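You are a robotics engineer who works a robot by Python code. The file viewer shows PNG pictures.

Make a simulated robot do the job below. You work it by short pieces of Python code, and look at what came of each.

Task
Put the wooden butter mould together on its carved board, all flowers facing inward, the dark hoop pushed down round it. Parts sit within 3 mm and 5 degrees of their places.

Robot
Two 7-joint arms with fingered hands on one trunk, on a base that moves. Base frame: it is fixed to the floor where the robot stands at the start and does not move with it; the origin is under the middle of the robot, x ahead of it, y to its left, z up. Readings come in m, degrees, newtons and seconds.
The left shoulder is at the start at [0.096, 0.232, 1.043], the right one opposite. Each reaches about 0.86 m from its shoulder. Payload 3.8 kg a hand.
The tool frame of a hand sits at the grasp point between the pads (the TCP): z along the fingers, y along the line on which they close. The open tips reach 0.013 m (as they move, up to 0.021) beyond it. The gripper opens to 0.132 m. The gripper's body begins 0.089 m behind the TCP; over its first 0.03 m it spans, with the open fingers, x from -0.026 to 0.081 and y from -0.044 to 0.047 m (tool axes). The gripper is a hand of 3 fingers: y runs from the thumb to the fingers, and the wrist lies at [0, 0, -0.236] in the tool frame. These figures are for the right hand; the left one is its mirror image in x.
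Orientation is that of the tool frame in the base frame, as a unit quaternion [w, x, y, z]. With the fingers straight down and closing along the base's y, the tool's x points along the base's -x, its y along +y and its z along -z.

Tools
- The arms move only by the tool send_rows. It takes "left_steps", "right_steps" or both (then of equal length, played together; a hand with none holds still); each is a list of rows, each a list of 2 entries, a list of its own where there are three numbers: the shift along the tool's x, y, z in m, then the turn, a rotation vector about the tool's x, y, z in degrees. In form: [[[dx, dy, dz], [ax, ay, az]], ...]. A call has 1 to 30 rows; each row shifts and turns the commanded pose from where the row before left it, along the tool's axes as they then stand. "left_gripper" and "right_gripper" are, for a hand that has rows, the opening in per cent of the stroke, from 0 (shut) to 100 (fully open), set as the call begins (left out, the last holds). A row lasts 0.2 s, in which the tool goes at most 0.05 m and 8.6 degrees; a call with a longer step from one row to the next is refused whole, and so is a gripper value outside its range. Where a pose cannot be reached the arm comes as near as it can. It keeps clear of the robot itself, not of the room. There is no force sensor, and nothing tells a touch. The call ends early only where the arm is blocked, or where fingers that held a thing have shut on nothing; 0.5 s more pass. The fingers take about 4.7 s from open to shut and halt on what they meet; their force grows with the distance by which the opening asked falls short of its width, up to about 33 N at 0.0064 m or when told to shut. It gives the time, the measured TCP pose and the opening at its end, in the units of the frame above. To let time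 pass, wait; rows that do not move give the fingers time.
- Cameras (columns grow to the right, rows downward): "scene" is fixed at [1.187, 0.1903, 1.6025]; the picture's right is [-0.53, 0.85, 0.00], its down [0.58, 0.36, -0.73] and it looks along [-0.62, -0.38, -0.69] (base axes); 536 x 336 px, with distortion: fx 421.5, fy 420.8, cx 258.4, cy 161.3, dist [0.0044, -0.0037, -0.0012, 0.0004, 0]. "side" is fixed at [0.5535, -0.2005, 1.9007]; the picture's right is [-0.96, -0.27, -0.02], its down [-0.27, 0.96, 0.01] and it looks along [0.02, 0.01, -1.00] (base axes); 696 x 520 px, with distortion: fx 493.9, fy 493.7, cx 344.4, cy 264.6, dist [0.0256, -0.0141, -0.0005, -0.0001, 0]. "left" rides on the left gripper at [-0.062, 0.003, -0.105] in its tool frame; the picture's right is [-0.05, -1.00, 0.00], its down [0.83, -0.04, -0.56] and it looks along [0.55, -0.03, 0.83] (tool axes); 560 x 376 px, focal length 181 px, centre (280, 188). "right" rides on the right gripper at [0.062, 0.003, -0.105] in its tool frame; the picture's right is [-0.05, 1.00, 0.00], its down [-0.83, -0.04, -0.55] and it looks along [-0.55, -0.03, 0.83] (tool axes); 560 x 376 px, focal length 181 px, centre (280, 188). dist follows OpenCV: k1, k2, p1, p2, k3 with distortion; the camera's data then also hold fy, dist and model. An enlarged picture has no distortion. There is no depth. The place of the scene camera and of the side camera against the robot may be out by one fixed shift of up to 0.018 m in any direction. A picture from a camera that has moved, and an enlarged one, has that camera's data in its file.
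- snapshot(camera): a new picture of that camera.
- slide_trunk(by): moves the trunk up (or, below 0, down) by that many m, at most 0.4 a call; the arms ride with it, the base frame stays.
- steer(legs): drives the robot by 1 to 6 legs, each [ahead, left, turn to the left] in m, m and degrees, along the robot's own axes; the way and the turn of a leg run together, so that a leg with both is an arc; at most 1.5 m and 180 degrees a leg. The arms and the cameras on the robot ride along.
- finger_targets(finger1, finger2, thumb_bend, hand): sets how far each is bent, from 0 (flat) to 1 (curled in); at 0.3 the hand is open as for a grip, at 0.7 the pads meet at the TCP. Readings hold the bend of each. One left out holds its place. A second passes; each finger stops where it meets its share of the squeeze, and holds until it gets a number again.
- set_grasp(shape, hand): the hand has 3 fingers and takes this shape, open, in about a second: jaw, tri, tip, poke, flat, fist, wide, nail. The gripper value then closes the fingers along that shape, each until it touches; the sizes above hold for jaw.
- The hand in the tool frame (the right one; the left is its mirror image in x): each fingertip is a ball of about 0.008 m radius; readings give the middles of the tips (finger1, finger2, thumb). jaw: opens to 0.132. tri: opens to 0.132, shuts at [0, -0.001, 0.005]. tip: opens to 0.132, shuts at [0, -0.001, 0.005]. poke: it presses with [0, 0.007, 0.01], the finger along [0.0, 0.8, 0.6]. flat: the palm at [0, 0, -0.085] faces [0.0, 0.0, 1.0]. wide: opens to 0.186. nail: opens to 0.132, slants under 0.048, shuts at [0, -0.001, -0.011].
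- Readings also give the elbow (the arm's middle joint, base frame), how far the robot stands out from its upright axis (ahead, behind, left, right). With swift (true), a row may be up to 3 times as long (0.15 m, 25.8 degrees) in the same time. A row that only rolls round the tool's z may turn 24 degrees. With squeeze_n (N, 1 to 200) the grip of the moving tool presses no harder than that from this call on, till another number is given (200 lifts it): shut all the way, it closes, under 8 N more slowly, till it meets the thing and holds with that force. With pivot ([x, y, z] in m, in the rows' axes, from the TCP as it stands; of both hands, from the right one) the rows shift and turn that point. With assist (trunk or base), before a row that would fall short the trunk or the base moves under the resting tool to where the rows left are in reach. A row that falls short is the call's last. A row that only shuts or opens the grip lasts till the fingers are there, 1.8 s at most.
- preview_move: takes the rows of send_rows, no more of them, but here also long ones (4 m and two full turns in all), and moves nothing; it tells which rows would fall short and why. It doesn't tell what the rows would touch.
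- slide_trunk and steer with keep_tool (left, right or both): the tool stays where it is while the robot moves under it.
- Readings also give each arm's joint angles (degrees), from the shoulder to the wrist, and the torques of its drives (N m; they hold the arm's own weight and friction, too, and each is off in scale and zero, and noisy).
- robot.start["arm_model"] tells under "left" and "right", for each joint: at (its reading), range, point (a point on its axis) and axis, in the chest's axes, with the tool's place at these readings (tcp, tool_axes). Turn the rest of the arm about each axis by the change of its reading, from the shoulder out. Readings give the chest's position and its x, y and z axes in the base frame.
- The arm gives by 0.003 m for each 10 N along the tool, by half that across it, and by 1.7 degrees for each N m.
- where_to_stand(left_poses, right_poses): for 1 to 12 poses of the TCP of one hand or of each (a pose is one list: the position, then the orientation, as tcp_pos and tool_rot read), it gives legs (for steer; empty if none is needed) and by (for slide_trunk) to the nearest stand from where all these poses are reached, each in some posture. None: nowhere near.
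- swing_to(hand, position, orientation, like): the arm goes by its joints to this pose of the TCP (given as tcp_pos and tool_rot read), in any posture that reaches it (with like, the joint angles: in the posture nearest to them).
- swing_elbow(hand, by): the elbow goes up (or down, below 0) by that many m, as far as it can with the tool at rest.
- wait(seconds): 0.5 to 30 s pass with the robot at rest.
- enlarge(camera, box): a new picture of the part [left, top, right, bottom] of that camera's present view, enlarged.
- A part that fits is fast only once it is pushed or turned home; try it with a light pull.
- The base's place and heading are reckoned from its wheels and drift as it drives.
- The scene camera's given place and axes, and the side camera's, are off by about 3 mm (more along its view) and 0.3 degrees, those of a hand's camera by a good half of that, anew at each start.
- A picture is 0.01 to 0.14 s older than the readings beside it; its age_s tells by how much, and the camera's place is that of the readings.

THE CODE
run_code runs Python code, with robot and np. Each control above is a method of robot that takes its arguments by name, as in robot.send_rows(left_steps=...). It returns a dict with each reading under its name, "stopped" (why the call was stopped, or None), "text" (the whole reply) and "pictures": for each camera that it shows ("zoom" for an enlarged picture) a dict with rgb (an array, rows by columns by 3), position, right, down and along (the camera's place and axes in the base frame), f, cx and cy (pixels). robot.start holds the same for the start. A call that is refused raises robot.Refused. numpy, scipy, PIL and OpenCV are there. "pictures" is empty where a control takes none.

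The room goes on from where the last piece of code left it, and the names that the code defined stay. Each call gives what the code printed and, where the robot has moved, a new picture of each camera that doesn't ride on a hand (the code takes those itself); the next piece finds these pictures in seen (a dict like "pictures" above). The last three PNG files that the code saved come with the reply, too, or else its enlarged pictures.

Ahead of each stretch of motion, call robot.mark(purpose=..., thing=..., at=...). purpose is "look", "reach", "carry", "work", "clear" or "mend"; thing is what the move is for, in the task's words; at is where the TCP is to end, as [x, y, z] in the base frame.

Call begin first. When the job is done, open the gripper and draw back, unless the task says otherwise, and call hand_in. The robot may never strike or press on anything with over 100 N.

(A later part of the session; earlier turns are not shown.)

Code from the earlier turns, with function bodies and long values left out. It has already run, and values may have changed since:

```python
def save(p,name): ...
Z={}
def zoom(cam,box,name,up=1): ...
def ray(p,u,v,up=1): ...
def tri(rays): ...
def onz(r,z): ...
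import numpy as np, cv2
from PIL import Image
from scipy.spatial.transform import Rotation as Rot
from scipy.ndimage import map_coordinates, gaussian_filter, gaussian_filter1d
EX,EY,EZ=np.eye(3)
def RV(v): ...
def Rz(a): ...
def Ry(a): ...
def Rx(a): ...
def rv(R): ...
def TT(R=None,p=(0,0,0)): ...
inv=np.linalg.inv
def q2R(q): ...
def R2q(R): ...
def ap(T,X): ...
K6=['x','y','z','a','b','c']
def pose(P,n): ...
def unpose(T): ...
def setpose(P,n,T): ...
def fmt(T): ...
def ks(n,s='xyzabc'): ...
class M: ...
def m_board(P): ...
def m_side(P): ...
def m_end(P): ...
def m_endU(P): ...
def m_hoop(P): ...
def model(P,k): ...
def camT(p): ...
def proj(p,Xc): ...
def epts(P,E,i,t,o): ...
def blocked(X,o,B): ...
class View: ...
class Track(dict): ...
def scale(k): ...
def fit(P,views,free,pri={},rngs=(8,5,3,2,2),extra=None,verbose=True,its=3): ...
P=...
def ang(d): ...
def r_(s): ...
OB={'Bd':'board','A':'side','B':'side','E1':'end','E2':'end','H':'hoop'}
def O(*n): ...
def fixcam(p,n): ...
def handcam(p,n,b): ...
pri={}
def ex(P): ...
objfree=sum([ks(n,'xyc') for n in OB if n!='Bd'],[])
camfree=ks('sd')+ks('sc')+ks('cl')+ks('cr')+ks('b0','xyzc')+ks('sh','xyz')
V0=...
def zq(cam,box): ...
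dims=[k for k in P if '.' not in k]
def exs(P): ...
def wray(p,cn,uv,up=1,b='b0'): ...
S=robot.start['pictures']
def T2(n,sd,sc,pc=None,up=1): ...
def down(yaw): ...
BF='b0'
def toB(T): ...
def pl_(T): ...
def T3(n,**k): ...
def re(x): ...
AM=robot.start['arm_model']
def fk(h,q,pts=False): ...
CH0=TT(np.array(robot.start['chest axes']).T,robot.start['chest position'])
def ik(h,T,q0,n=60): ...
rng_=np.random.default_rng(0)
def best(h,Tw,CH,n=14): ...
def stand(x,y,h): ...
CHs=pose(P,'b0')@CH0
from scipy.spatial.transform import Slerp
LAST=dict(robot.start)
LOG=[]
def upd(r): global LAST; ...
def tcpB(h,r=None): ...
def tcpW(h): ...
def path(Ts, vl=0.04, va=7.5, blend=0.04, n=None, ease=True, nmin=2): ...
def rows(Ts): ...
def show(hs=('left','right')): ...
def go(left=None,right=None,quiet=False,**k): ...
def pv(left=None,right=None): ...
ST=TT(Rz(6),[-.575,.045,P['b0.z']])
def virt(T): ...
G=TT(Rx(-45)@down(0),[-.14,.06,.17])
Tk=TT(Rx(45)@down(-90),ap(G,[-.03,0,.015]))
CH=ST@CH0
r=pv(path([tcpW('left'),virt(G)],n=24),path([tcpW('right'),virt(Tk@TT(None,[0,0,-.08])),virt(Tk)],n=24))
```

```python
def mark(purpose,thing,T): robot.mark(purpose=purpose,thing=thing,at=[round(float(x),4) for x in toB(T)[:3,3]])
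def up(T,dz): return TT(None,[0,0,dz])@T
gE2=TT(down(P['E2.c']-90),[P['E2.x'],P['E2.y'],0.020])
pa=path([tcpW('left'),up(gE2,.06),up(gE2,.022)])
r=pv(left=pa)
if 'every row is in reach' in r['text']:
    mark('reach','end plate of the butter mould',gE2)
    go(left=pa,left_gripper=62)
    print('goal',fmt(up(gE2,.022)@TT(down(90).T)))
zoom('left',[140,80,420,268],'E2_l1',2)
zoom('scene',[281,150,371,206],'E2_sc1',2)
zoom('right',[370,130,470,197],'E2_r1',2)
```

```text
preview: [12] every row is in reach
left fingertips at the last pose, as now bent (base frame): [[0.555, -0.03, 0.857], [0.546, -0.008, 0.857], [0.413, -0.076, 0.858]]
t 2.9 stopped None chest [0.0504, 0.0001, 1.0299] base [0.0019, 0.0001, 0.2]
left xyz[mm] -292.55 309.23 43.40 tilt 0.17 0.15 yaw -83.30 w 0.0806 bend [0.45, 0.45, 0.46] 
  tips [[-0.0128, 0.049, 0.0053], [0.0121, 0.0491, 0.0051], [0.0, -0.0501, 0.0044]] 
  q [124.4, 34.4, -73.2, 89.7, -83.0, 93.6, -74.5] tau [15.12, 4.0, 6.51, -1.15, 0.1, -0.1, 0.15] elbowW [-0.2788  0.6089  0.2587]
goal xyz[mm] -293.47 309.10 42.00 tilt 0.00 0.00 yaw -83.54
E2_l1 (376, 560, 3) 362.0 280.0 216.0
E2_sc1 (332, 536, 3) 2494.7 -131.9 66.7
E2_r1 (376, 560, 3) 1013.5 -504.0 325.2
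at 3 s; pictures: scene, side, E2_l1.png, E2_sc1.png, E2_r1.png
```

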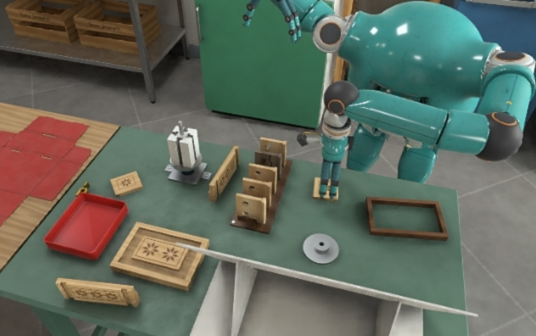

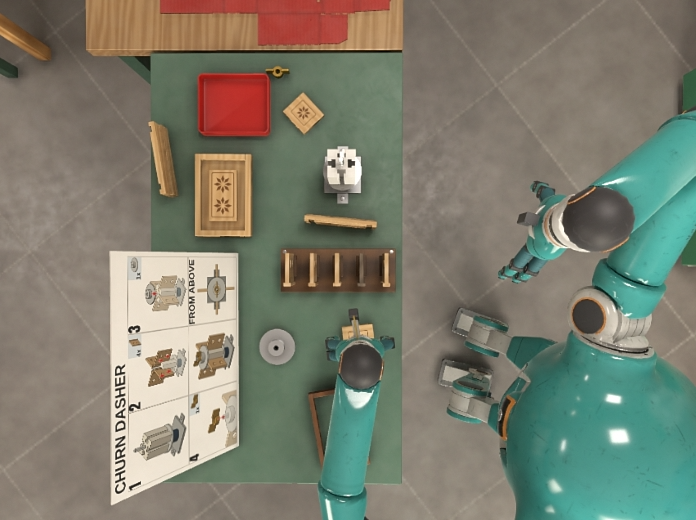

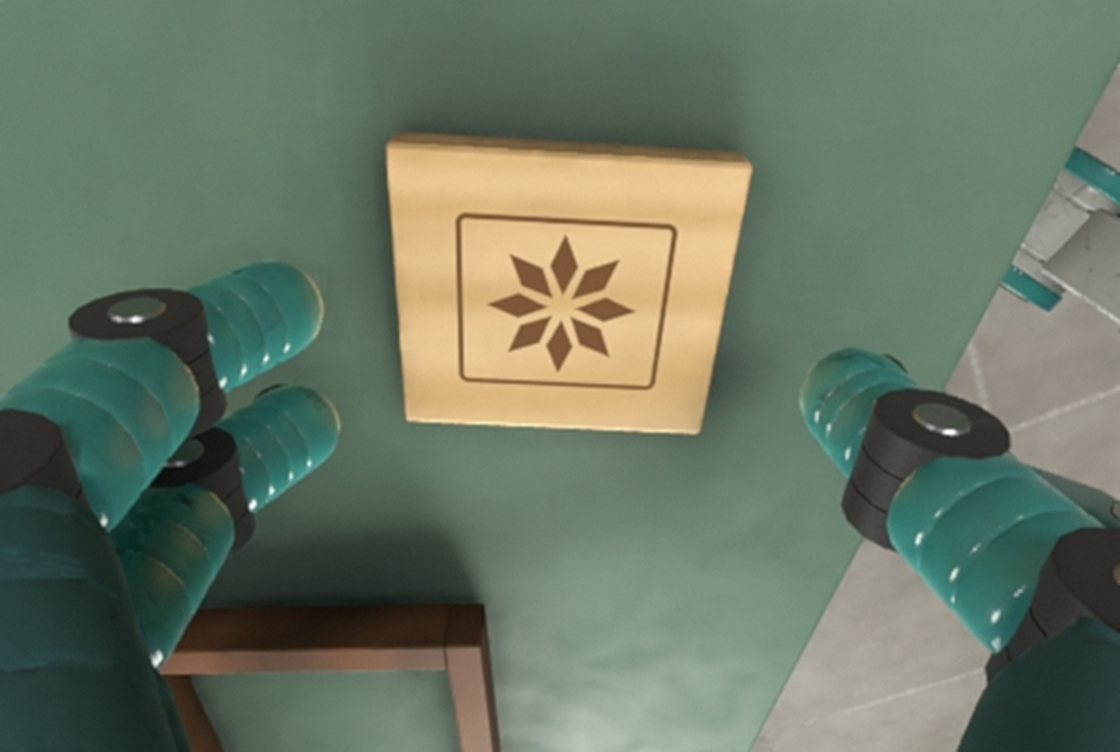

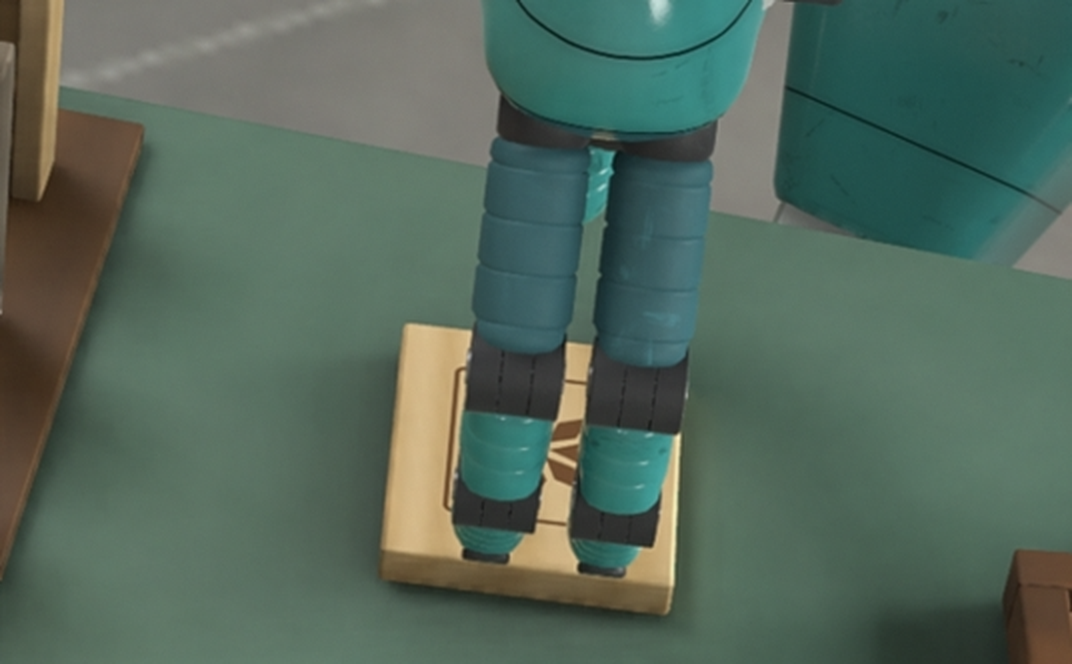

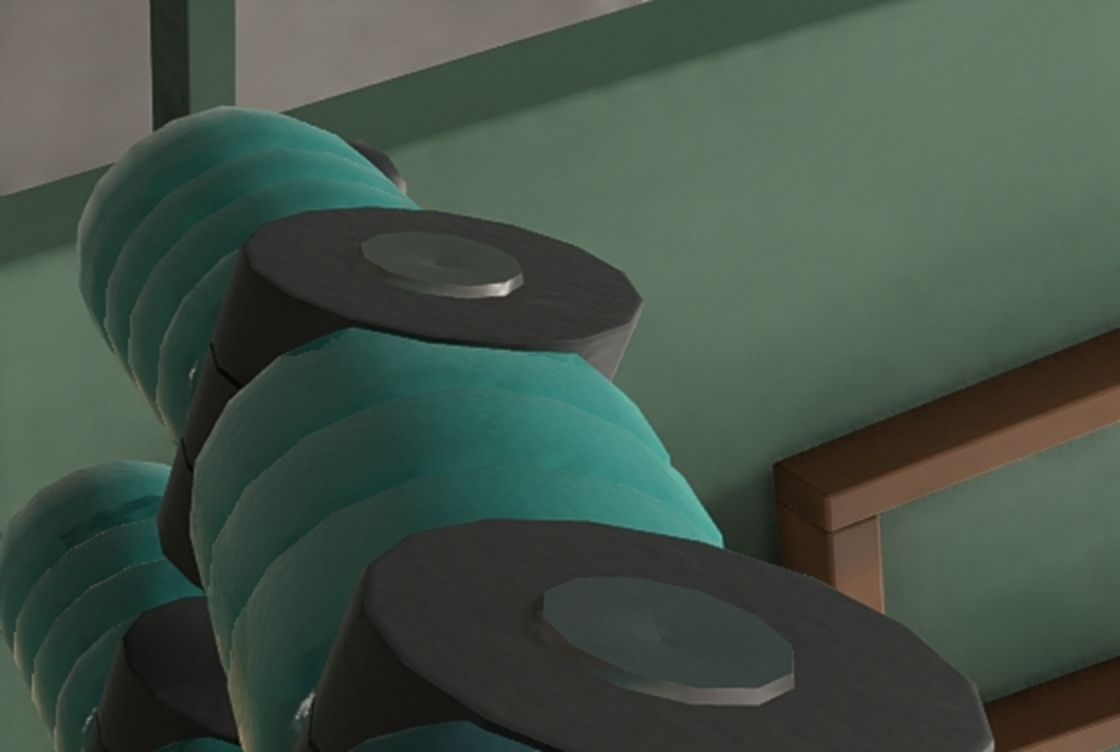

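```python
def chest(r=None):
    r=r or LAST; return TT(np.array(r['chest axes']).T,r['chest position'])
print('fk in tool',fmt(inv(tcpB('left'))@chest()@fk('left',LAST['left_joint angles'])))
print('cam in tool',(inv(tcpB('left'))@camT(Z['E2_l1']))[:3,3],(inv(tcpB('left',robot.start))@camT(Z['E2_l0']))[:3,3],(inv(tcpB('right',robot.start))@camT(Z['Bd_r0']))[:3,3])
def handcam2(p,n,b,nz):
    C=camT(p)
    for k,s_ in zip(K6,[.0005]*3+[.1]*3): pri[nz+'.'+k]=(0,s_)
    return lambda P:pose(P,b)@C@pose(P,n)@pose(P,nz)
v=View(Z['E2_l1'],handcam2(Z['E2_l1'],'cl','b0','n1'),O('E2','H'),name='E2_l1')
fit(P,[v],ks('n1'),{},rngs=(10,6,3,2)); print(fmt(pose(P,'n1')))
for u in V0:
    if u.name.endswith('_l0'): u.cam=handcam2(u.p,'cl','b0','nl0')
    if u.name.endswith('_r0'): u.cam=handcam2(u.p,'cr','b0','nr0')
V1=V0+[v]
sd_=fit(P,V1,objfree+camfree+dims+ks('n1')+ks('nl0')+ks('nr0'),pri,rngs=(2,2),its=2,extra=exs,verbose=False)
for n in ['sd','sc','cl','cr','b0','sh','n1','nl0','nr0']+list(OB): print(n,fmt(pose(P,n)))
print({k:round(float(sd_[k]*1000),2) for k in ks('b0','xyzc')+ks('cl','xyz')}); show(['left'])
def drawtips(p,C,h,name,up_=2,T=None,tips=None):
    im=cv2.resize(p['rgb'],None,fx=up_,fy=up_,interpolation=cv2.INTER_CUBIC)
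    for t in (LAST[h+'_fingertips'] if tips is None else tips):
        c=ap(inv(C)@(tcpW(h) if T is None else T),t); d=c/np.linalg.norm(c); a=np.cross(d,EX); a/=np.linalg.norm(a); b=np.cross(d,a); th=np.linspace(0,2*np.pi,40)
        for q in proj(p,c+.008*(np.outer(np.cos(th),a)+np.outer(np.sin(th),b))): cv2.circle(im,tuple(np.round(((q+.5)*up_-.5)*16).astype(int).tolist()),16,(255,0,0),-1,cv2.LINE_AA,4)
    Image.fromarray(im).save(name)
drawtips(Z['E2_l1'],v.cam(P),'left','a.png'); drawtips(Z['E2_sc1'],fixcam(Z['E2_sc1'],'sc')(P),'left','b.png')
p=zq('side',[300,296,416,383]); drawtips(p,fixcam(p,'sd')(P),'left','c.png',1.5)
```

```text
fk in tool xyz[mm] 1.08 0.30 1.23 tilt -0.02 0.00 yaw -0.09
cam in tool [-0.0593  0.0027 -0.1051] [-0.0606  0.0051 -0.1048] [ 0.0614  0.0037 -0.1052]
E2_l1 n=350 med=0.17
xyz[mm] -0.30 -2.43 -0.89 tilt -0.25 -0.06 yaw -0.02
sd xyz[mm] 0.96 -0.81 0.39 tilt -0.19 0.19 yaw -0.18
sc xyz[mm] 0.51 0.67 -2.62 tilt -0.02 0.10 yaw 0.01
cl xyz[mm] -1.46 -1.12 0.95 tilt -0.06 0.18 yaw 0.13
cr xyz[mm] 0.78 0.85 -1.46 tilt -0.03 0.02 yaw 0.07
b0 xyz[mm] -745.94 485.17 -820.83 tilt 0.00 0.00 yaw -15.74
sh xyz[mm] -7.50 -4.75 -0.78 tilt 0.00 0.00 yaw 0.00
n1 xyz[mm] -0.02 -0.29 -0.01 tilt -0.02 -0.03 yaw -0.01
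nl0 xyz[mm] -0.14 0.17 0.05 tilt 0.00 0.09 yaw 0.05
nr0 xyz[mm] 0.09 0.09 -0.06 tilt -0.01 0.01 yaw 0.02
Bd xyz[mm] 0.00 0.00 0.00 tilt 0.00 0.00 yaw 0.00
A xyz[mm] 131.17 -69.87 0.00 tilt 0.00 0.00 yaw 9.51
B xyz[mm] -253.18 63.91 0.00 tilt 0.00 0.00 yaw 84.94
E1 xyz[mm] -171.19 -178.82 0.00 tilt 0.00 0.00 yaw 43.42
E2 xyz[mm] -293.47 309.11 0.00 tilt 0.00 0.00 yaw 96.46
H xyz[mm] -252.37 502.17 0.00 tilt 0.00 0.00 yaw 10.73
{'b0.x': 0.79, 'b0.y': 1.0, 'b0.z': 1.44, 'b0.c': 104.6, 'cl.x': 0.63, 'cl.y': 0.92, 'cl.z': 1.26}
t 2.9 stopped None chest [0.0504, 0.0001, 1.0299] base [0.0019, 0.0001, 0.2]
left xyz[mm] -293.39 308.18 43.17 tilt 0.17 0.15 yaw -83.31 w 0.0806 bend [0.45, 0.45, 0.46] 
  tips [[-0.0128, 0.049, 0.0053], [0.0121, 0.0491, 0.0051], [0.0, -0.0501, 0.0044]] 
  q [124.4, 34.4, -73.2, 89.7, -83.0, 93.6, -74.5] tau [15.12, 4.0, 6.51, -1.15, 0.1, -0.1, 0.15] elbowW [-0.2796  0.6079  0.2585]
at 3 s; pictures: a.png, b.png, c.png
```

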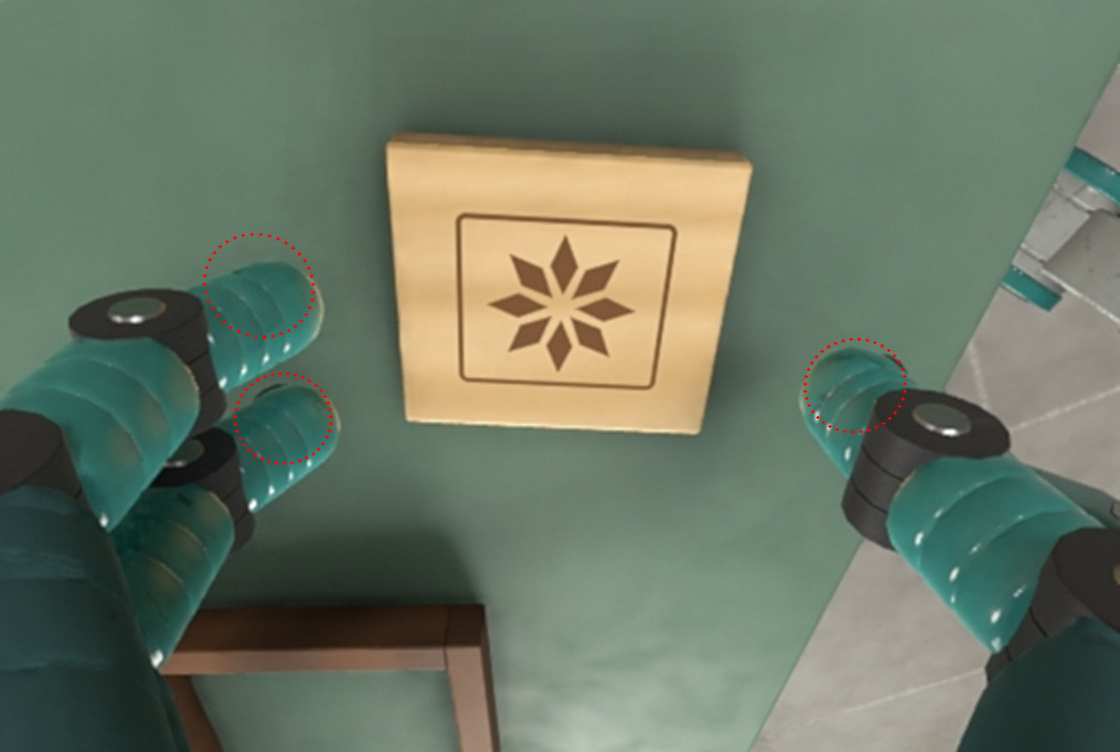

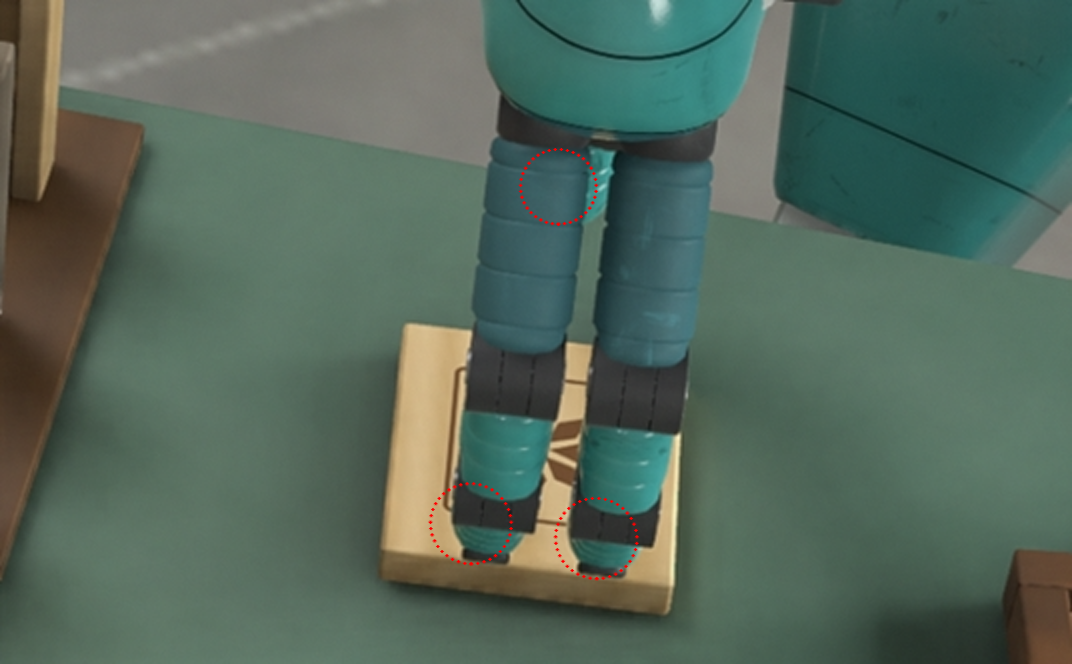

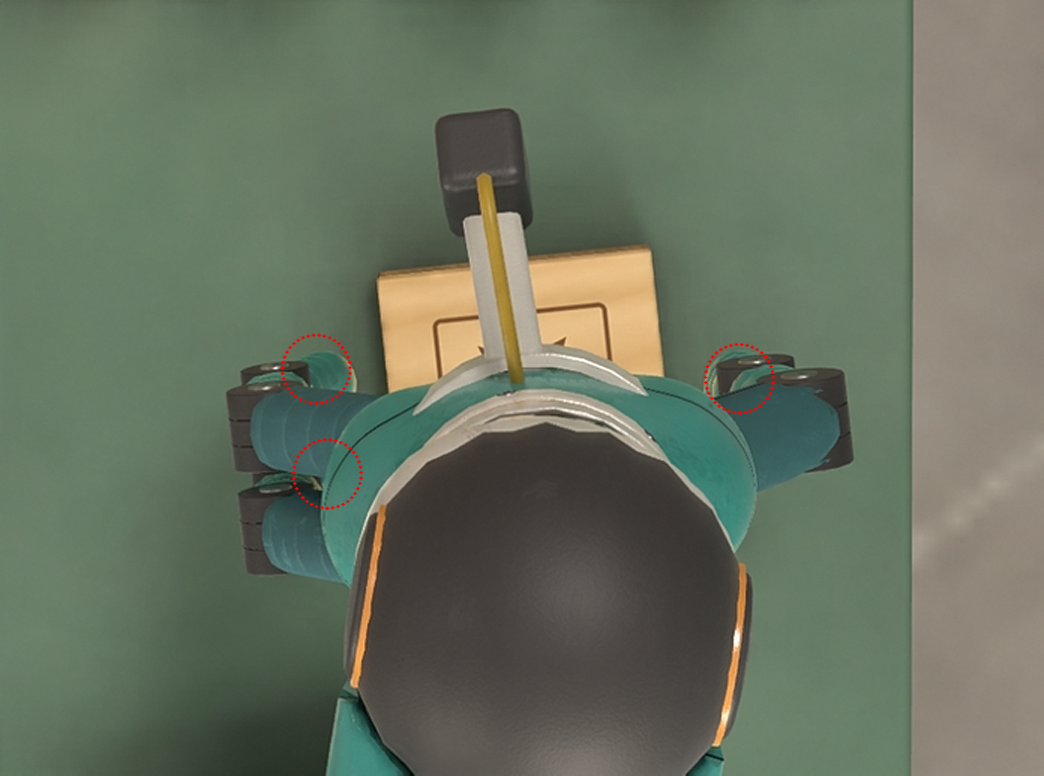

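```python
for i in range(3):
    r=robot.snapshot(camera='left'); p=r['pictures']['left']; print(p['position'],p['right'],p['along'])
print(r['text']); print(Z['E2_l1']['position'],Z['E2_l1']['along'])
print(LOG[-1]['text'])
print(robot.snapshot(camera='right')['pictures']['right']['position'],Z['right0']['position'],S['right']['position'],S['left']['position'],Z['left0']['position'])
```

```text
[ 0.5091 -0.1016  0.9689] [-0.9028 -0.43    0.003 ] [-0.2417  0.5017 -0.8306]
[ 0.5091 -0.1016  0.9689] [-0.9028 -0.43    0.003 ] [-0.2417  0.5017 -0.8306]
[ 0.5091 -0.1016  0.9689] [-0.9028 -0.43    0.003 ] [-0.2417  0.5017 -0.8306]
taken
[ 0.5091 -0.1016  0.9689] [-0.2417  0.5017 -0.8306]
time: 2.9
left_tcp_pos: [0.4836, -0.0476, 0.864]
left_tool_rot: [-0.002, 0.556, 0.831, 0.0]
left_width: 0.0806
left_shape: jaw
left_bend: [0.45, 0.45, 0.46]
left_fingertips: [[-0.0128, 0.049, 0.0053], [0.0121, 0.0491, 0.0051], [0.0, -0.0501, 0.0044]]
left_joint angles: [124.4, 34.4, -73.2, 89.7, -83.0, 93.6, -74.5]
left_joint torques: [15.12, 4.0, 6.51, -1.15, 0.1, -0.1, 0.15]
left_elbow: [0.4156, 0.2446, 1.0793]
right_tcp_pos: [0.2934, -0.3279, 1.0993]
right_tool_rot: [0.002, 0.0, 1.0, -0.001]
right_width: 0.132
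right_shape: jaw
right_bend: [0.3, 0.3, 0.3]
right_fingertips: [[0.0126, 0.0742, 0.0052], [-0.0119, 0.0746, 0.0035], [0.0, -0.0755, 0.0038]]
right_joint angles: [60.3, 122.2, 17.8, 114.2, -39.6, 114.9, 139.9]
right_joint torques: [3.56, 8.19, 4.11, -3.12, -0.16, 0.02, 0.07]
right_elbow: [0.1098, -0.5136, 1.1897]
left joints allow a turn about the tool's z of: [90.0, -250.0]
trunk travel left (down, up): [-0.331, 0.151]
robot x, y, heading: [0.0019, 0.0001, 0.2]
stands out: [0.558, 0.282, 0.315, 0.591]
chest position: [0.0504, 0.0001, 1.0299]
chest axes: [[0.8615, 0.0, -0.5078], [0.0, 1.0, 0.0], [0.5078, 0.0, 0.8615]]
[ 0.2316 -0.3241  1.2042] [ 0.2316 -0.3241  1.2042] [ 0.2316 -0.3241  1.2042] [ 0.5002 -0.0136  1.1313] [ 0.5002 -0.0136  1.1313]
at 3 s; pictures: none, as the robot has not moved
```

```python
T=tcpW('left'); g=TT(gE2[:3,:3],[T[0,3],T[1,3],0.0123])
go(left=path([T,g],n=4))
go(left=[g,g,g,g],left_gripper=0,squeeze_n=14)
zoom('left',[140,80,420,268],'E2_l2',2)
zoom('scene',[281,160,371,216],'E2_sc2',2)
```

```text
t 4.1 stopped None chest [0.0495, 0.0003, 1.0305] base [0.0018, 0.0001, 0.2]
left xyz[mm] -293.58 308.23 13.47 tilt -0.35 -0.30 yaw -83.72 w 0.0802 bend [0.46, 0.46, 0.46] 
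  tips [[-0.0116, 0.0477, 0.0054], [0.0124, 0.048, 0.0048], [0.0, -0.0501, 0.0044]] 
  q [121.7, 34.0, -74.7, 91.0, -86.2, 90.8, -74.2] tau [13.28, 2.18, 4.41, -0.64, 0.03, -0.24, 0.17] elbowW [-0.2742  0.605   0.2383]
t 6.0 stopped None chest [0.05, 0.0003, 1.0304] base [0.0019, 0.0001, 0.2]
left xyz[mm] -293.59 307.09 13.07 tilt -0.35 -0.30 yaw -83.72 w 0.0611 bend [0.51, 0.51, 0.51] 
  tips [[-0.0109, 0.0395, 0.0049], [0.0122, 0.0385, 0.005], [-0.0001, -0.039, 0.0045]] 
  q [121.7, 34.0, -74.6, 90.9, -86.2, 90.8, -74.3] tau [12.21, 1.97, 4.65, -0.6, 0.56, -0.17, 0.11] elbowW [-0.2743  0.609   0.2393]
E2_l2 (376, 560, 3) 362.0 280.0 216.0
E2_sc2 (332, 536, 3) 2494.7 -131.9 7.4
at 6 s; pictures: scene, side, E2_l2.png, E2_sc2.png
```

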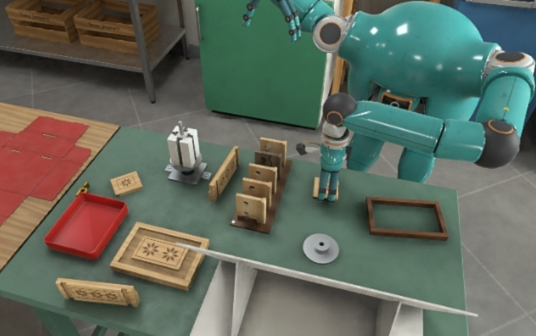

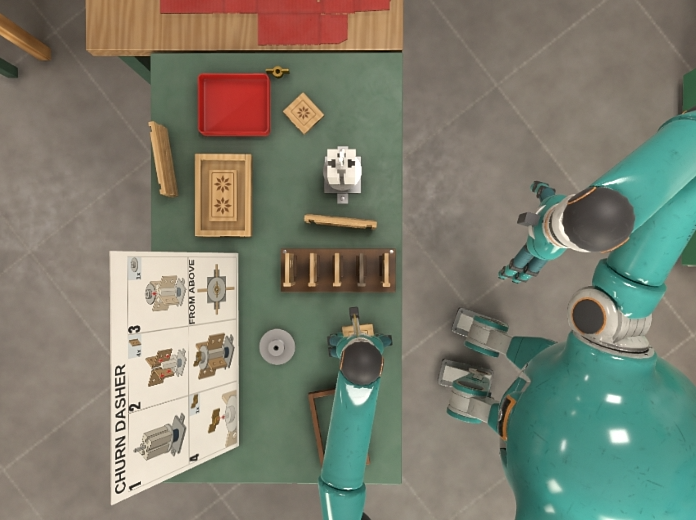

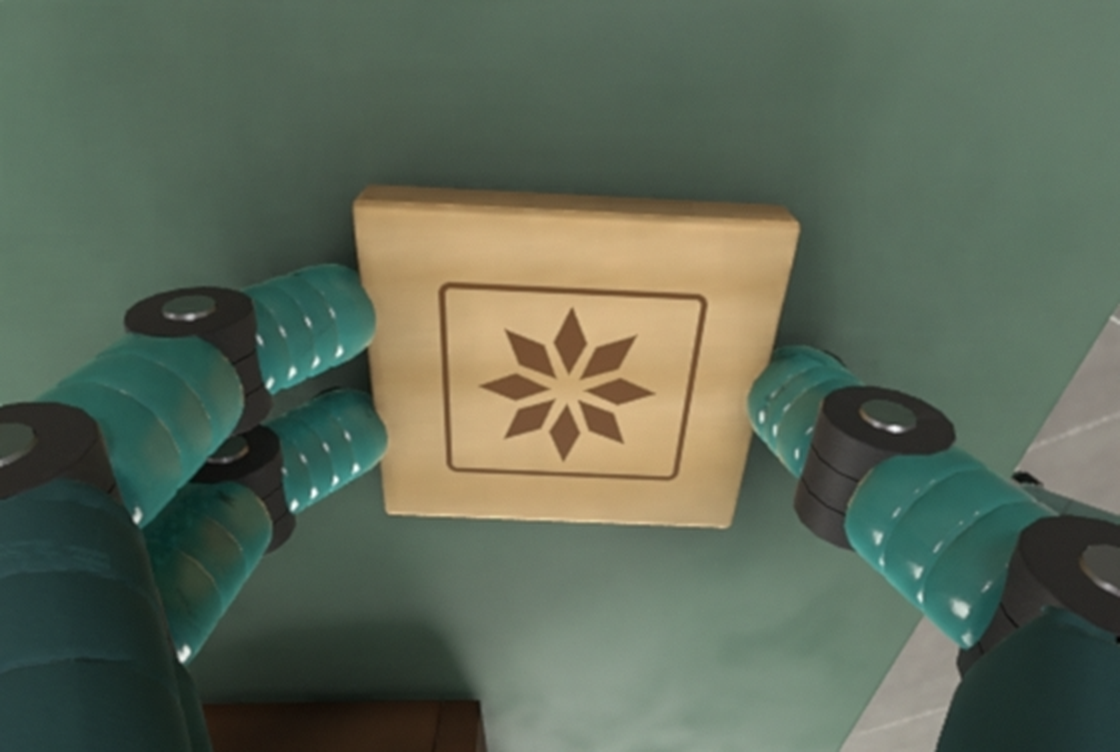

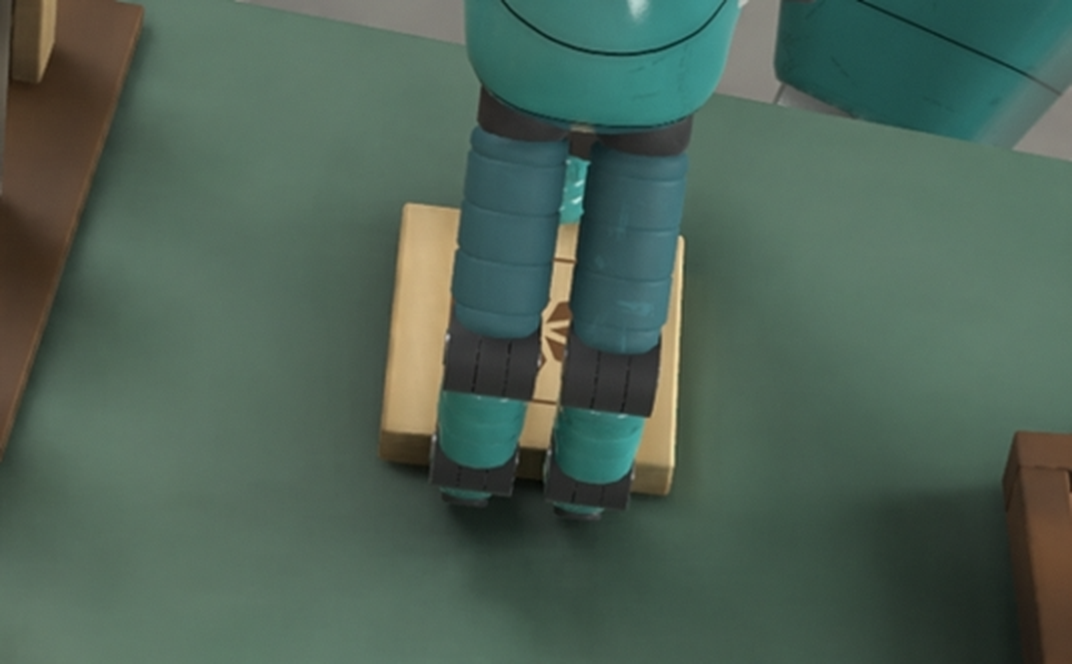

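```python
v2=View(Z['E2_l2'],handcam2(Z['E2_l2'],'cl','b0','n2'),O('E2'),name='E2_l2')
Q=dict(P)
p=zq('side',[300,296,416,383]); Z['E2_sd2']=p
vs=View(p,fixcam(p,'sd'),O('E2'),name='sd'); vc=View(Z['E2_sc2'],fixcam(Z['E2_sc2'],'sc'),O('E2'),name='sc')
fit(Q,[vs,vc],ks('E2'),{},rngs=(4,3,2)); print('E2 now',fmt(pose(Q,'E2')))
fit(Q,[v2],ks('n2'),{},rngs=(8,5,3,2)); print('n2',fmt(pose(Q,'n2')),'cam W',v2.cam(Q)[:3,3],'before',v.cam(P)[:3,3])
zoom('left',[180,130,274,193],'f1',2); zoom('left',[300,150,394,213],'f3',2)
Image.fromarray(p['rgb'][190:360,160:560]).resize((1600,680),Image.BICUBIC).save('c.png')
```

```text
sd n=94 med=0.14 | sc n=54 med=0.07
E2 now xyz[mm] -293.65 309.11 0.34 tilt 0.13 -0.05 yaw 96.41
E2_l2 n=231 med=0.12
n2 xyz[mm] 0.04 -0.46 0.95 tilt -0.03 -0.19 yaw -0.03 cam W [-0.2829  0.2483  0.1172] before [-0.2819  0.2489  0.1465]
f1 (376, 560, 3) 1078.2 595.7 345.9
f3 (376, 560, 3) 1078.2 -119.1 226.7
at 6 s; pictures: f1.png, f3.png, c.png
```

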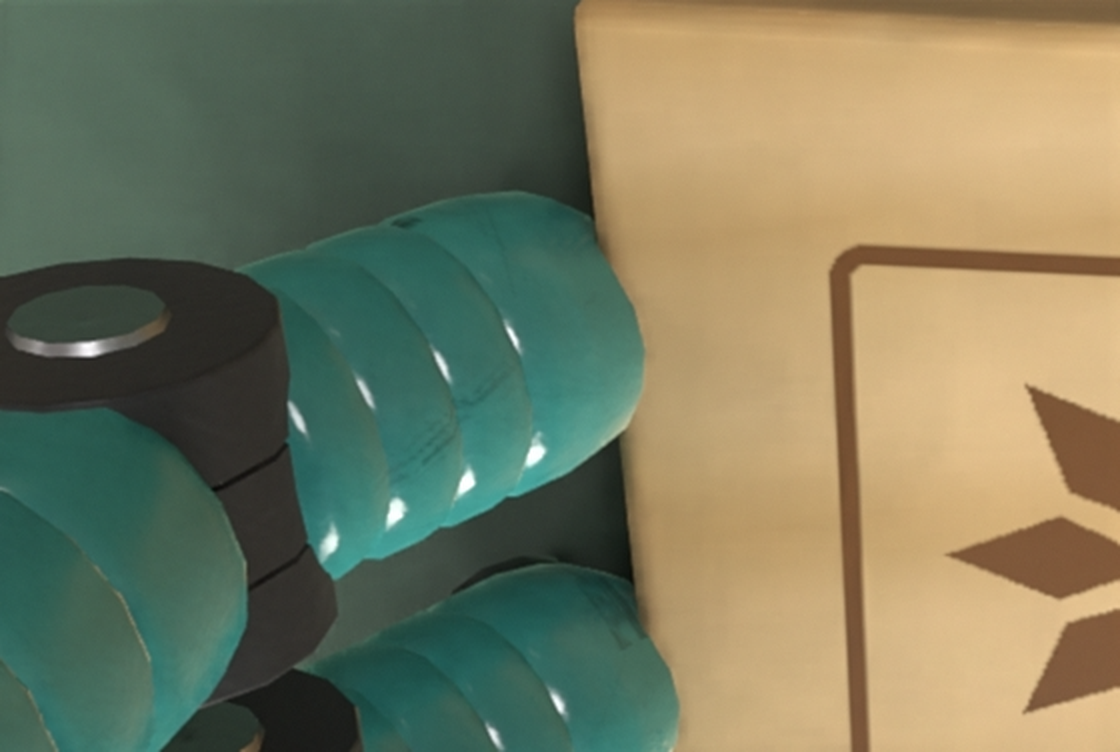

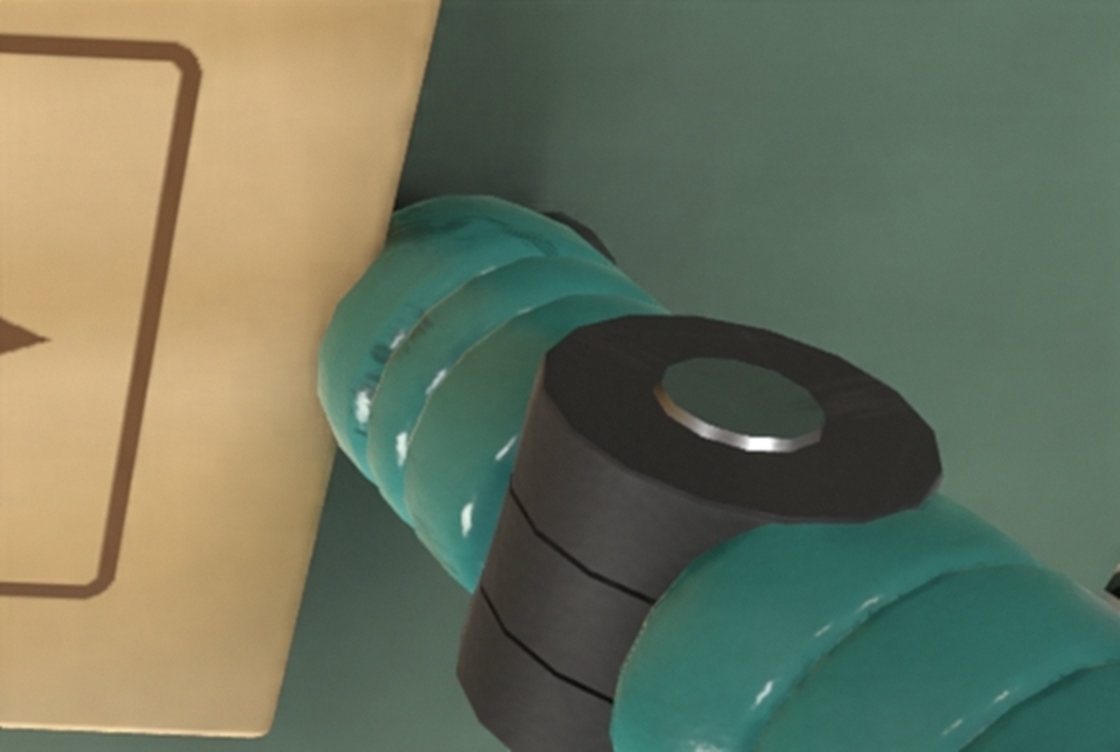

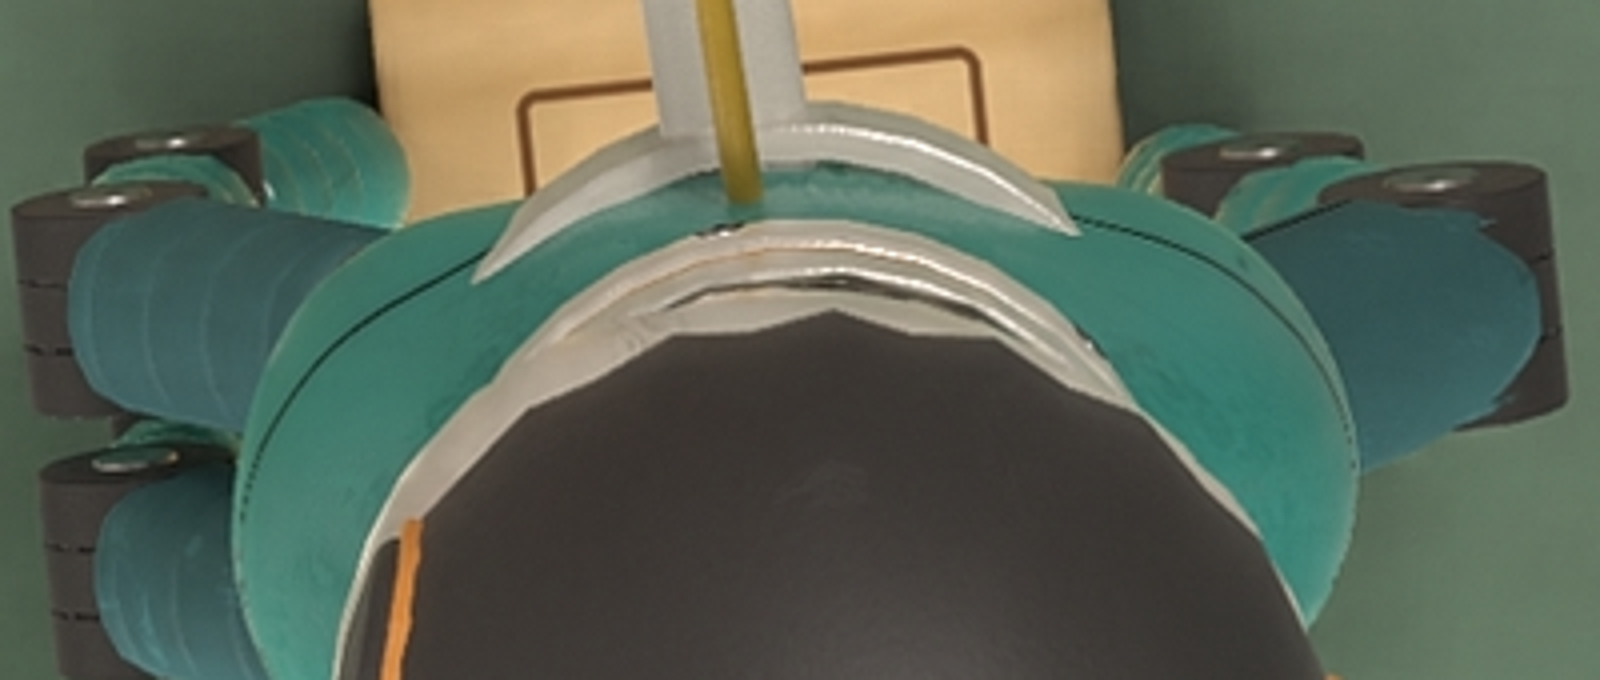

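```python
MNT={'left':inv(tcpB('left',robot.start))@camT(Z['E2_l0']),'right':inv(tcpB('right',robot.start))@camT(Z['Bd_r0'])}
CN={'left':'cl','right':'cr'}
E2inC=inv(v2.cam(Q))@pose(Q,'E2')
SBL=TT(Rx(-45)@down(0),[-.16,.25,.16])
mark('carry','end plate of the butter mould',virt(SBL))
T=tcpW('left')
go(left=[T,up(T,.006),up(T,.014),up(T,.024)])
def inhand(h,kind,TinC,box=(140,80,420,268),name=None,rngs=(10,6,3,2)):
    p=zq(h,box); Q=dict(P); vv=View(p,lambda P:np.eye(4),[(kind,lambda P:TinC@pose(P,'d'))],name='inhand')
    fit(Q,[vv],ks('d'),{},rngs=rngs); print('change in hand',fmt(pose(Q,'d')))
    if name: vv.draw(Q,name)
    return TinC@pose(Q,'d')
E2inC2=inhand('left','end',E2inC,name='a.png')
```

```text
t 7.0 stopped None chest [0.0509, 0.0003, 1.0306] base [0.0019, 0.0001, 0.2]
left xyz[mm] -292.30 307.98 35.57 tilt -0.32 0.03 yaw -83.72 w 0.0611 bend [0.51, 0.51, 0.51] 
  tips [[-0.0109, 0.0395, 0.0049], [0.0122, 0.0385, 0.005], [-0.0001, -0.039, 0.0045]] 
  q [123.4, 34.5, -73.2, 90.4, -84.0, 92.8, -74.7] tau [15.83, 3.68, 6.67, -1.22, 0.15, -0.05, 0.12] elbowW [-0.2762  0.6068  0.2514]
inhand n=231 med=0.14
change in hand xyz[mm] 0.02 0.08 -0.05 tilt -0.00 -0.06 yaw -0.01
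at 7 s; pictures: scene, side, a.png
```

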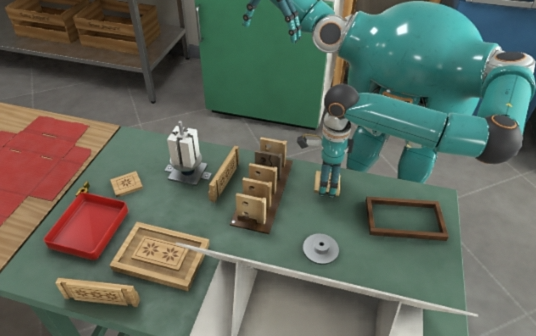

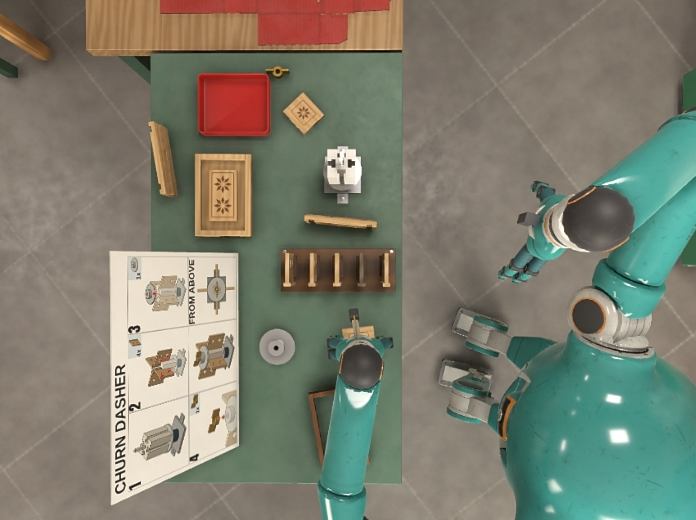

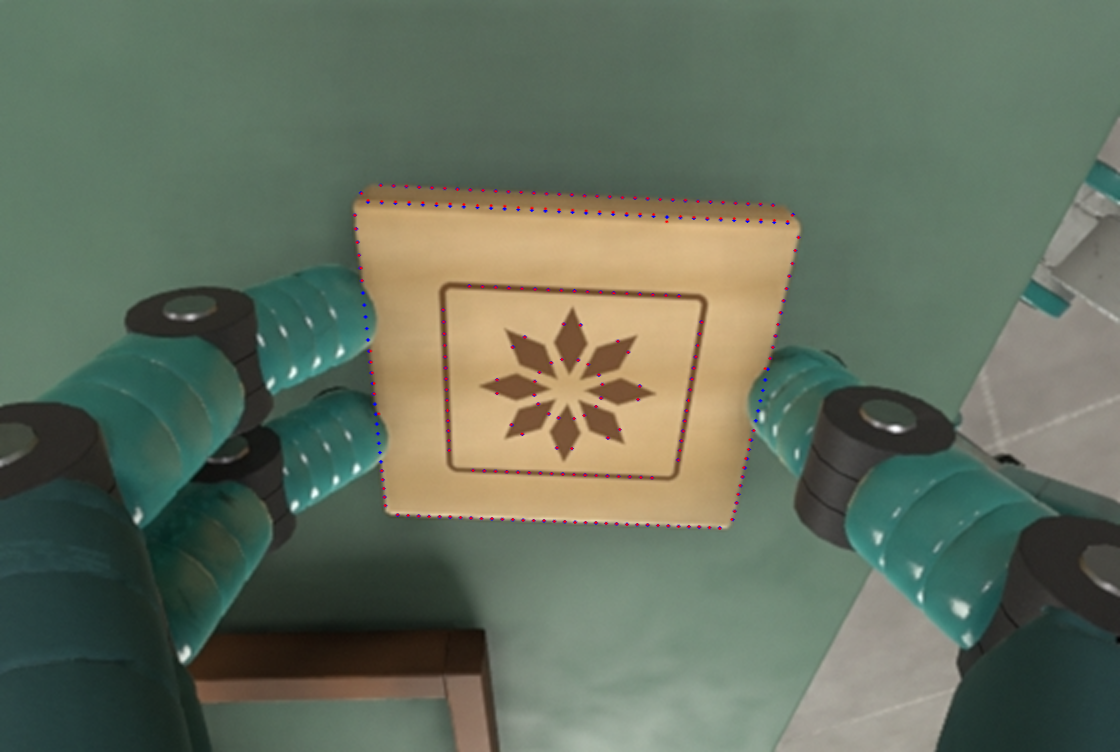

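```python
tests=[('right','gA',TT(down(189.5),[.125,-.0707,.09])),('right','pA',TT(down(180),[-.036,0,.07])),('right','gB',TT(down(-95),[-.253,.058,.055])),('right','gBup',TT(down(-95),[-.24,.058,.15])),('right','pB',TT(down(0),[.036,0,.07])),
 ('right','gE1',TT(down(133),[-.171,-.179,.013])),('right','gE1b',TT(down(-47),[-.171,-.179,.013])),('right','pEb',TT(down(-90),[0,-.06,.14])),('left','pE',TT(down(90),[0,.06,.15])),
 ('left','gH',TT(down(10.7),[-.252,.502,.014])),('left','pH',TT(down(0),[0,0,.11]))]
for st in [(-.575,.045,6),(-.57,.03,4)]:
    CH=stand(*st); print(st)
    for h,n,T in tests: print(' ',h,n,best(h,T,CH,20))
T=tcpW('left'); pa=path([T,up(T,.07),virt(SBL)]); pv(left=pa); print(virt(SBL)[:3,3])
```

```text
(-0.575, 0.045, 6)
  right gA margin 16 q [126.  44. -77.  43. -84.  99.  24.] elbow [-0.14 -0.21  0.28]
  right pA margin 11 q [ 159.   50. -128.   95.  -49.   64.   58.] elbow [-0.2  -0.22  0.42]
  right gB margin 14 q [117.  43. -60. 130. -79. 100.  35.] elbow [-0.13 -0.21  0.24]
  right gBup margin 19 q [136.  50. -65. 121. -62.  96.  26.] elbow [-0.16 -0.23  0.34]
  right pB margin 14 q [ 119.   48.  -67.   75.   93. -101.   60.] elbow [-0.14 -0.24  0.25]
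  right gE1 margin 15 q [-20. 125.  52. 129. 108. -71. -67.] elbow [-0.31 -0.43  0.34]
  right gE1b margin 16 q [-50. 123.  84. 128. -78.  78. -65.] elbow [-0.31 -0.44  0.3 ]
  right pEb margin 14 q [129.  62. -74.  86. -75. 101. -30.] elbow [-0.17 -0.3   0.31]
  left pE margin 3 q [129.  24. -56.  55. -94. 112. -35.] elbow [-0.18  0.27  0.28]
  left gH margin 22 q [ -3.  95.  41. 122.  98. -93.  39.] elbow [-0.53  0.62  0.23]
  left pH margin 25 q [144.  18. -96.  47. 120. -90.  51.] elbow [-0.21  0.22  0.33]
(-0.57, 0.03, 4)
  right gA margin 17 q [128.  39. -79.  39. -83.  98.  23.] elbow [-0.14 -0.2   0.28]
  right pA margin 17 q [ 153.   48. -118.   92.  -54.   69.   62.] elbow [-0.19 -0.24  0.4 ]
  right gB margin 18 q [127.  41. -70. 126. -76.  90.  33.] elbow [-0.14 -0.22  0.28]
  right gBup margin 15 q [133.  43. -60. 118. -65. 100.  28.] elbow [-0.15 -0.22  0.32]
  right pB margin 22 q [128.  45. -81.  72. 102. -93.  59.] elbow [-0.14 -0.24  0.29]
  right gE1 margin 16 q [-28. 130.  62. 128. 107. -71. -65.] elbow [-0.3  -0.43  0.34]
  right gE1b margin 12 q [-54. 128.  89. 128. -79.  79. -62.] elbow [-0.3  -0.45  0.3 ]
  right pEb margin 12 q [128.  57. -70.  84. -77. 103. -28.] elbow [-0.16 -0.3   0.3 ]
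  left pE margin 17 q [139.  35. -81.  64. 109. -98. 146.] elbow [-0.19  0.29  0.33]
  left gH margin 22 q [-19.  92.  55. 121.  97. -93.  35.] elbow [-0.53  0.6   0.23]
  left pH margin 23 q [139.  26. -87.  57. 111. -92.  57.] elbow [-0.18  0.23  0.32]
preview: [11] every row is in reach
left fingertips at the last pose, as now bent (base frame): [[0.469, 0.144, 0.985], [0.471, 0.161, 0.968], [0.391, 0.161, 0.977]]
[-0.2845  0.5219  0.1598]
at 7 s; pictures: scene, side
```

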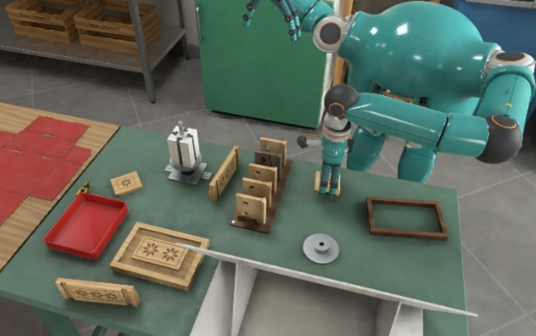

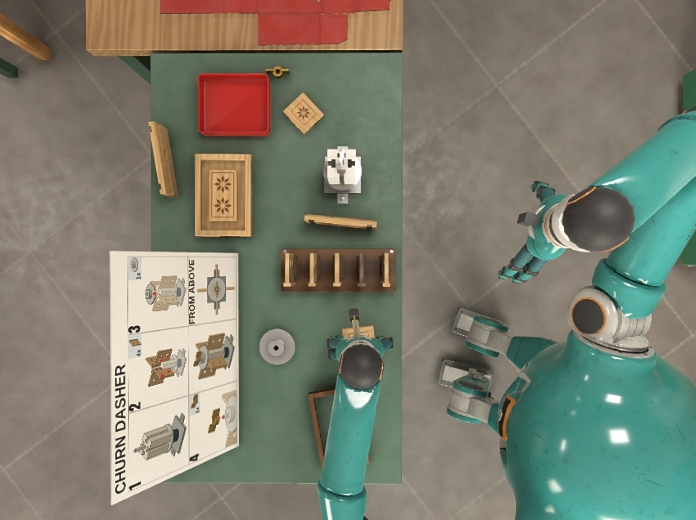

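```python
ST=TT(Rz(5.5),[-.572,.04,P['b0.z']])
T=tcpW('left'); pa=path([T,up(T,.07),virt(SBL)])
go(left=pa)
E2inC2=inhand('left','end',E2inC)
x,y,hd=LAST['robot x, y, heading']; cur=pose(P,'b0')@TT(Rz(hd),[x,y,0]); D=inv(cur)@ST; th=unpose(D)[5]
leg=(Rz(-th/2)@D[:3,3])[:2]/np.sinc(np.radians(th)/2/np.pi); print(D[:3,3],th,leg)
for f in (0,.25,.5,.75,1):
    Df=TT(Rz(th*f),Rz(th*f/2)@np.r_[leg*f,0]*np.sinc(np.radians(th*f)/2/np.pi)); M_=cur@Df@inv(TT(Rz(hd),[x,y,0]))
    print(f,(cur@Df)[:2,3],[ap(M_,LAST[k]).round(2) for k in('left_tcp_pos','left_elbow','right_tcp_pos','right_elbow')])
```

```text
t 9.6 stopped None chest [0.0509, 0.0003, 1.0303] base [0.0019, 0.0001, 0.2]
left xyz[mm] -289.64 530.50 160.37 tilt -41.85 15.90 yaw -111.17 w 0.0611 bend [0.51, 0.51, 0.51] 
  tips [[-0.0109, 0.0395, 0.0049], [0.0122, 0.0385, 0.005], [-0.0001, -0.039, 0.0045]] 
  q [86.8, 94.5, -35.3, 115.7, -42.5, 71.8, -139.3] tau [8.41, 7.34, 6.49, -1.94, 0.73, -0.45, 0.2] elbowW [-0.3845  0.9312  0.2541]
inhand n=216 med=0.14
change in hand xyz[mm] 0.03 0.10 -0.06 tilt 0.18 0.14 yaw 0.03
[ 0.2849 -0.3824  0.    ] 21.038663300055617 [ 0.2115 -0.4304]
0 [-0.7441  0.4848] [array([-0.29,  0.53,  0.16]), array([-0.38,  0.93,  0.25]), array([-0.55,  0.09,  0.28]), array([-0.78, -0.04,  0.37])]
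0.25 [-0.7166  0.3681] [array([-0.27,  0.46,  0.16]), array([-0.4 ,  0.85,  0.25]), array([-0.49, -0.01,  0.28]), array([-0.7 , -0.16,  0.37])]
0.5 [-0.6785  0.2545] [array([-0.24,  0.38,  0.16]), array([-0.41,  0.76,  0.25]), array([-0.42, -0.1 ,  0.28]), array([-0.62, -0.27,  0.37])]
0.75 [-0.6302  0.1448] [array([-0.21,  0.31,  0.16]), array([-0.41,  0.67,  0.25]), array([-0.34, -0.18,  0.28]), array([-0.52, -0.37,  0.37])]
1 [-0.572  0.04 ] [array([-0.16,  0.25,  0.16]), array([-0.4 ,  0.59,  0.25]), array([-0.25, -0.26,  0.28]), array([-0.42, -0.46,  0.37])]
at 10 s; pictures: scene, side, 065_zoom.png
```

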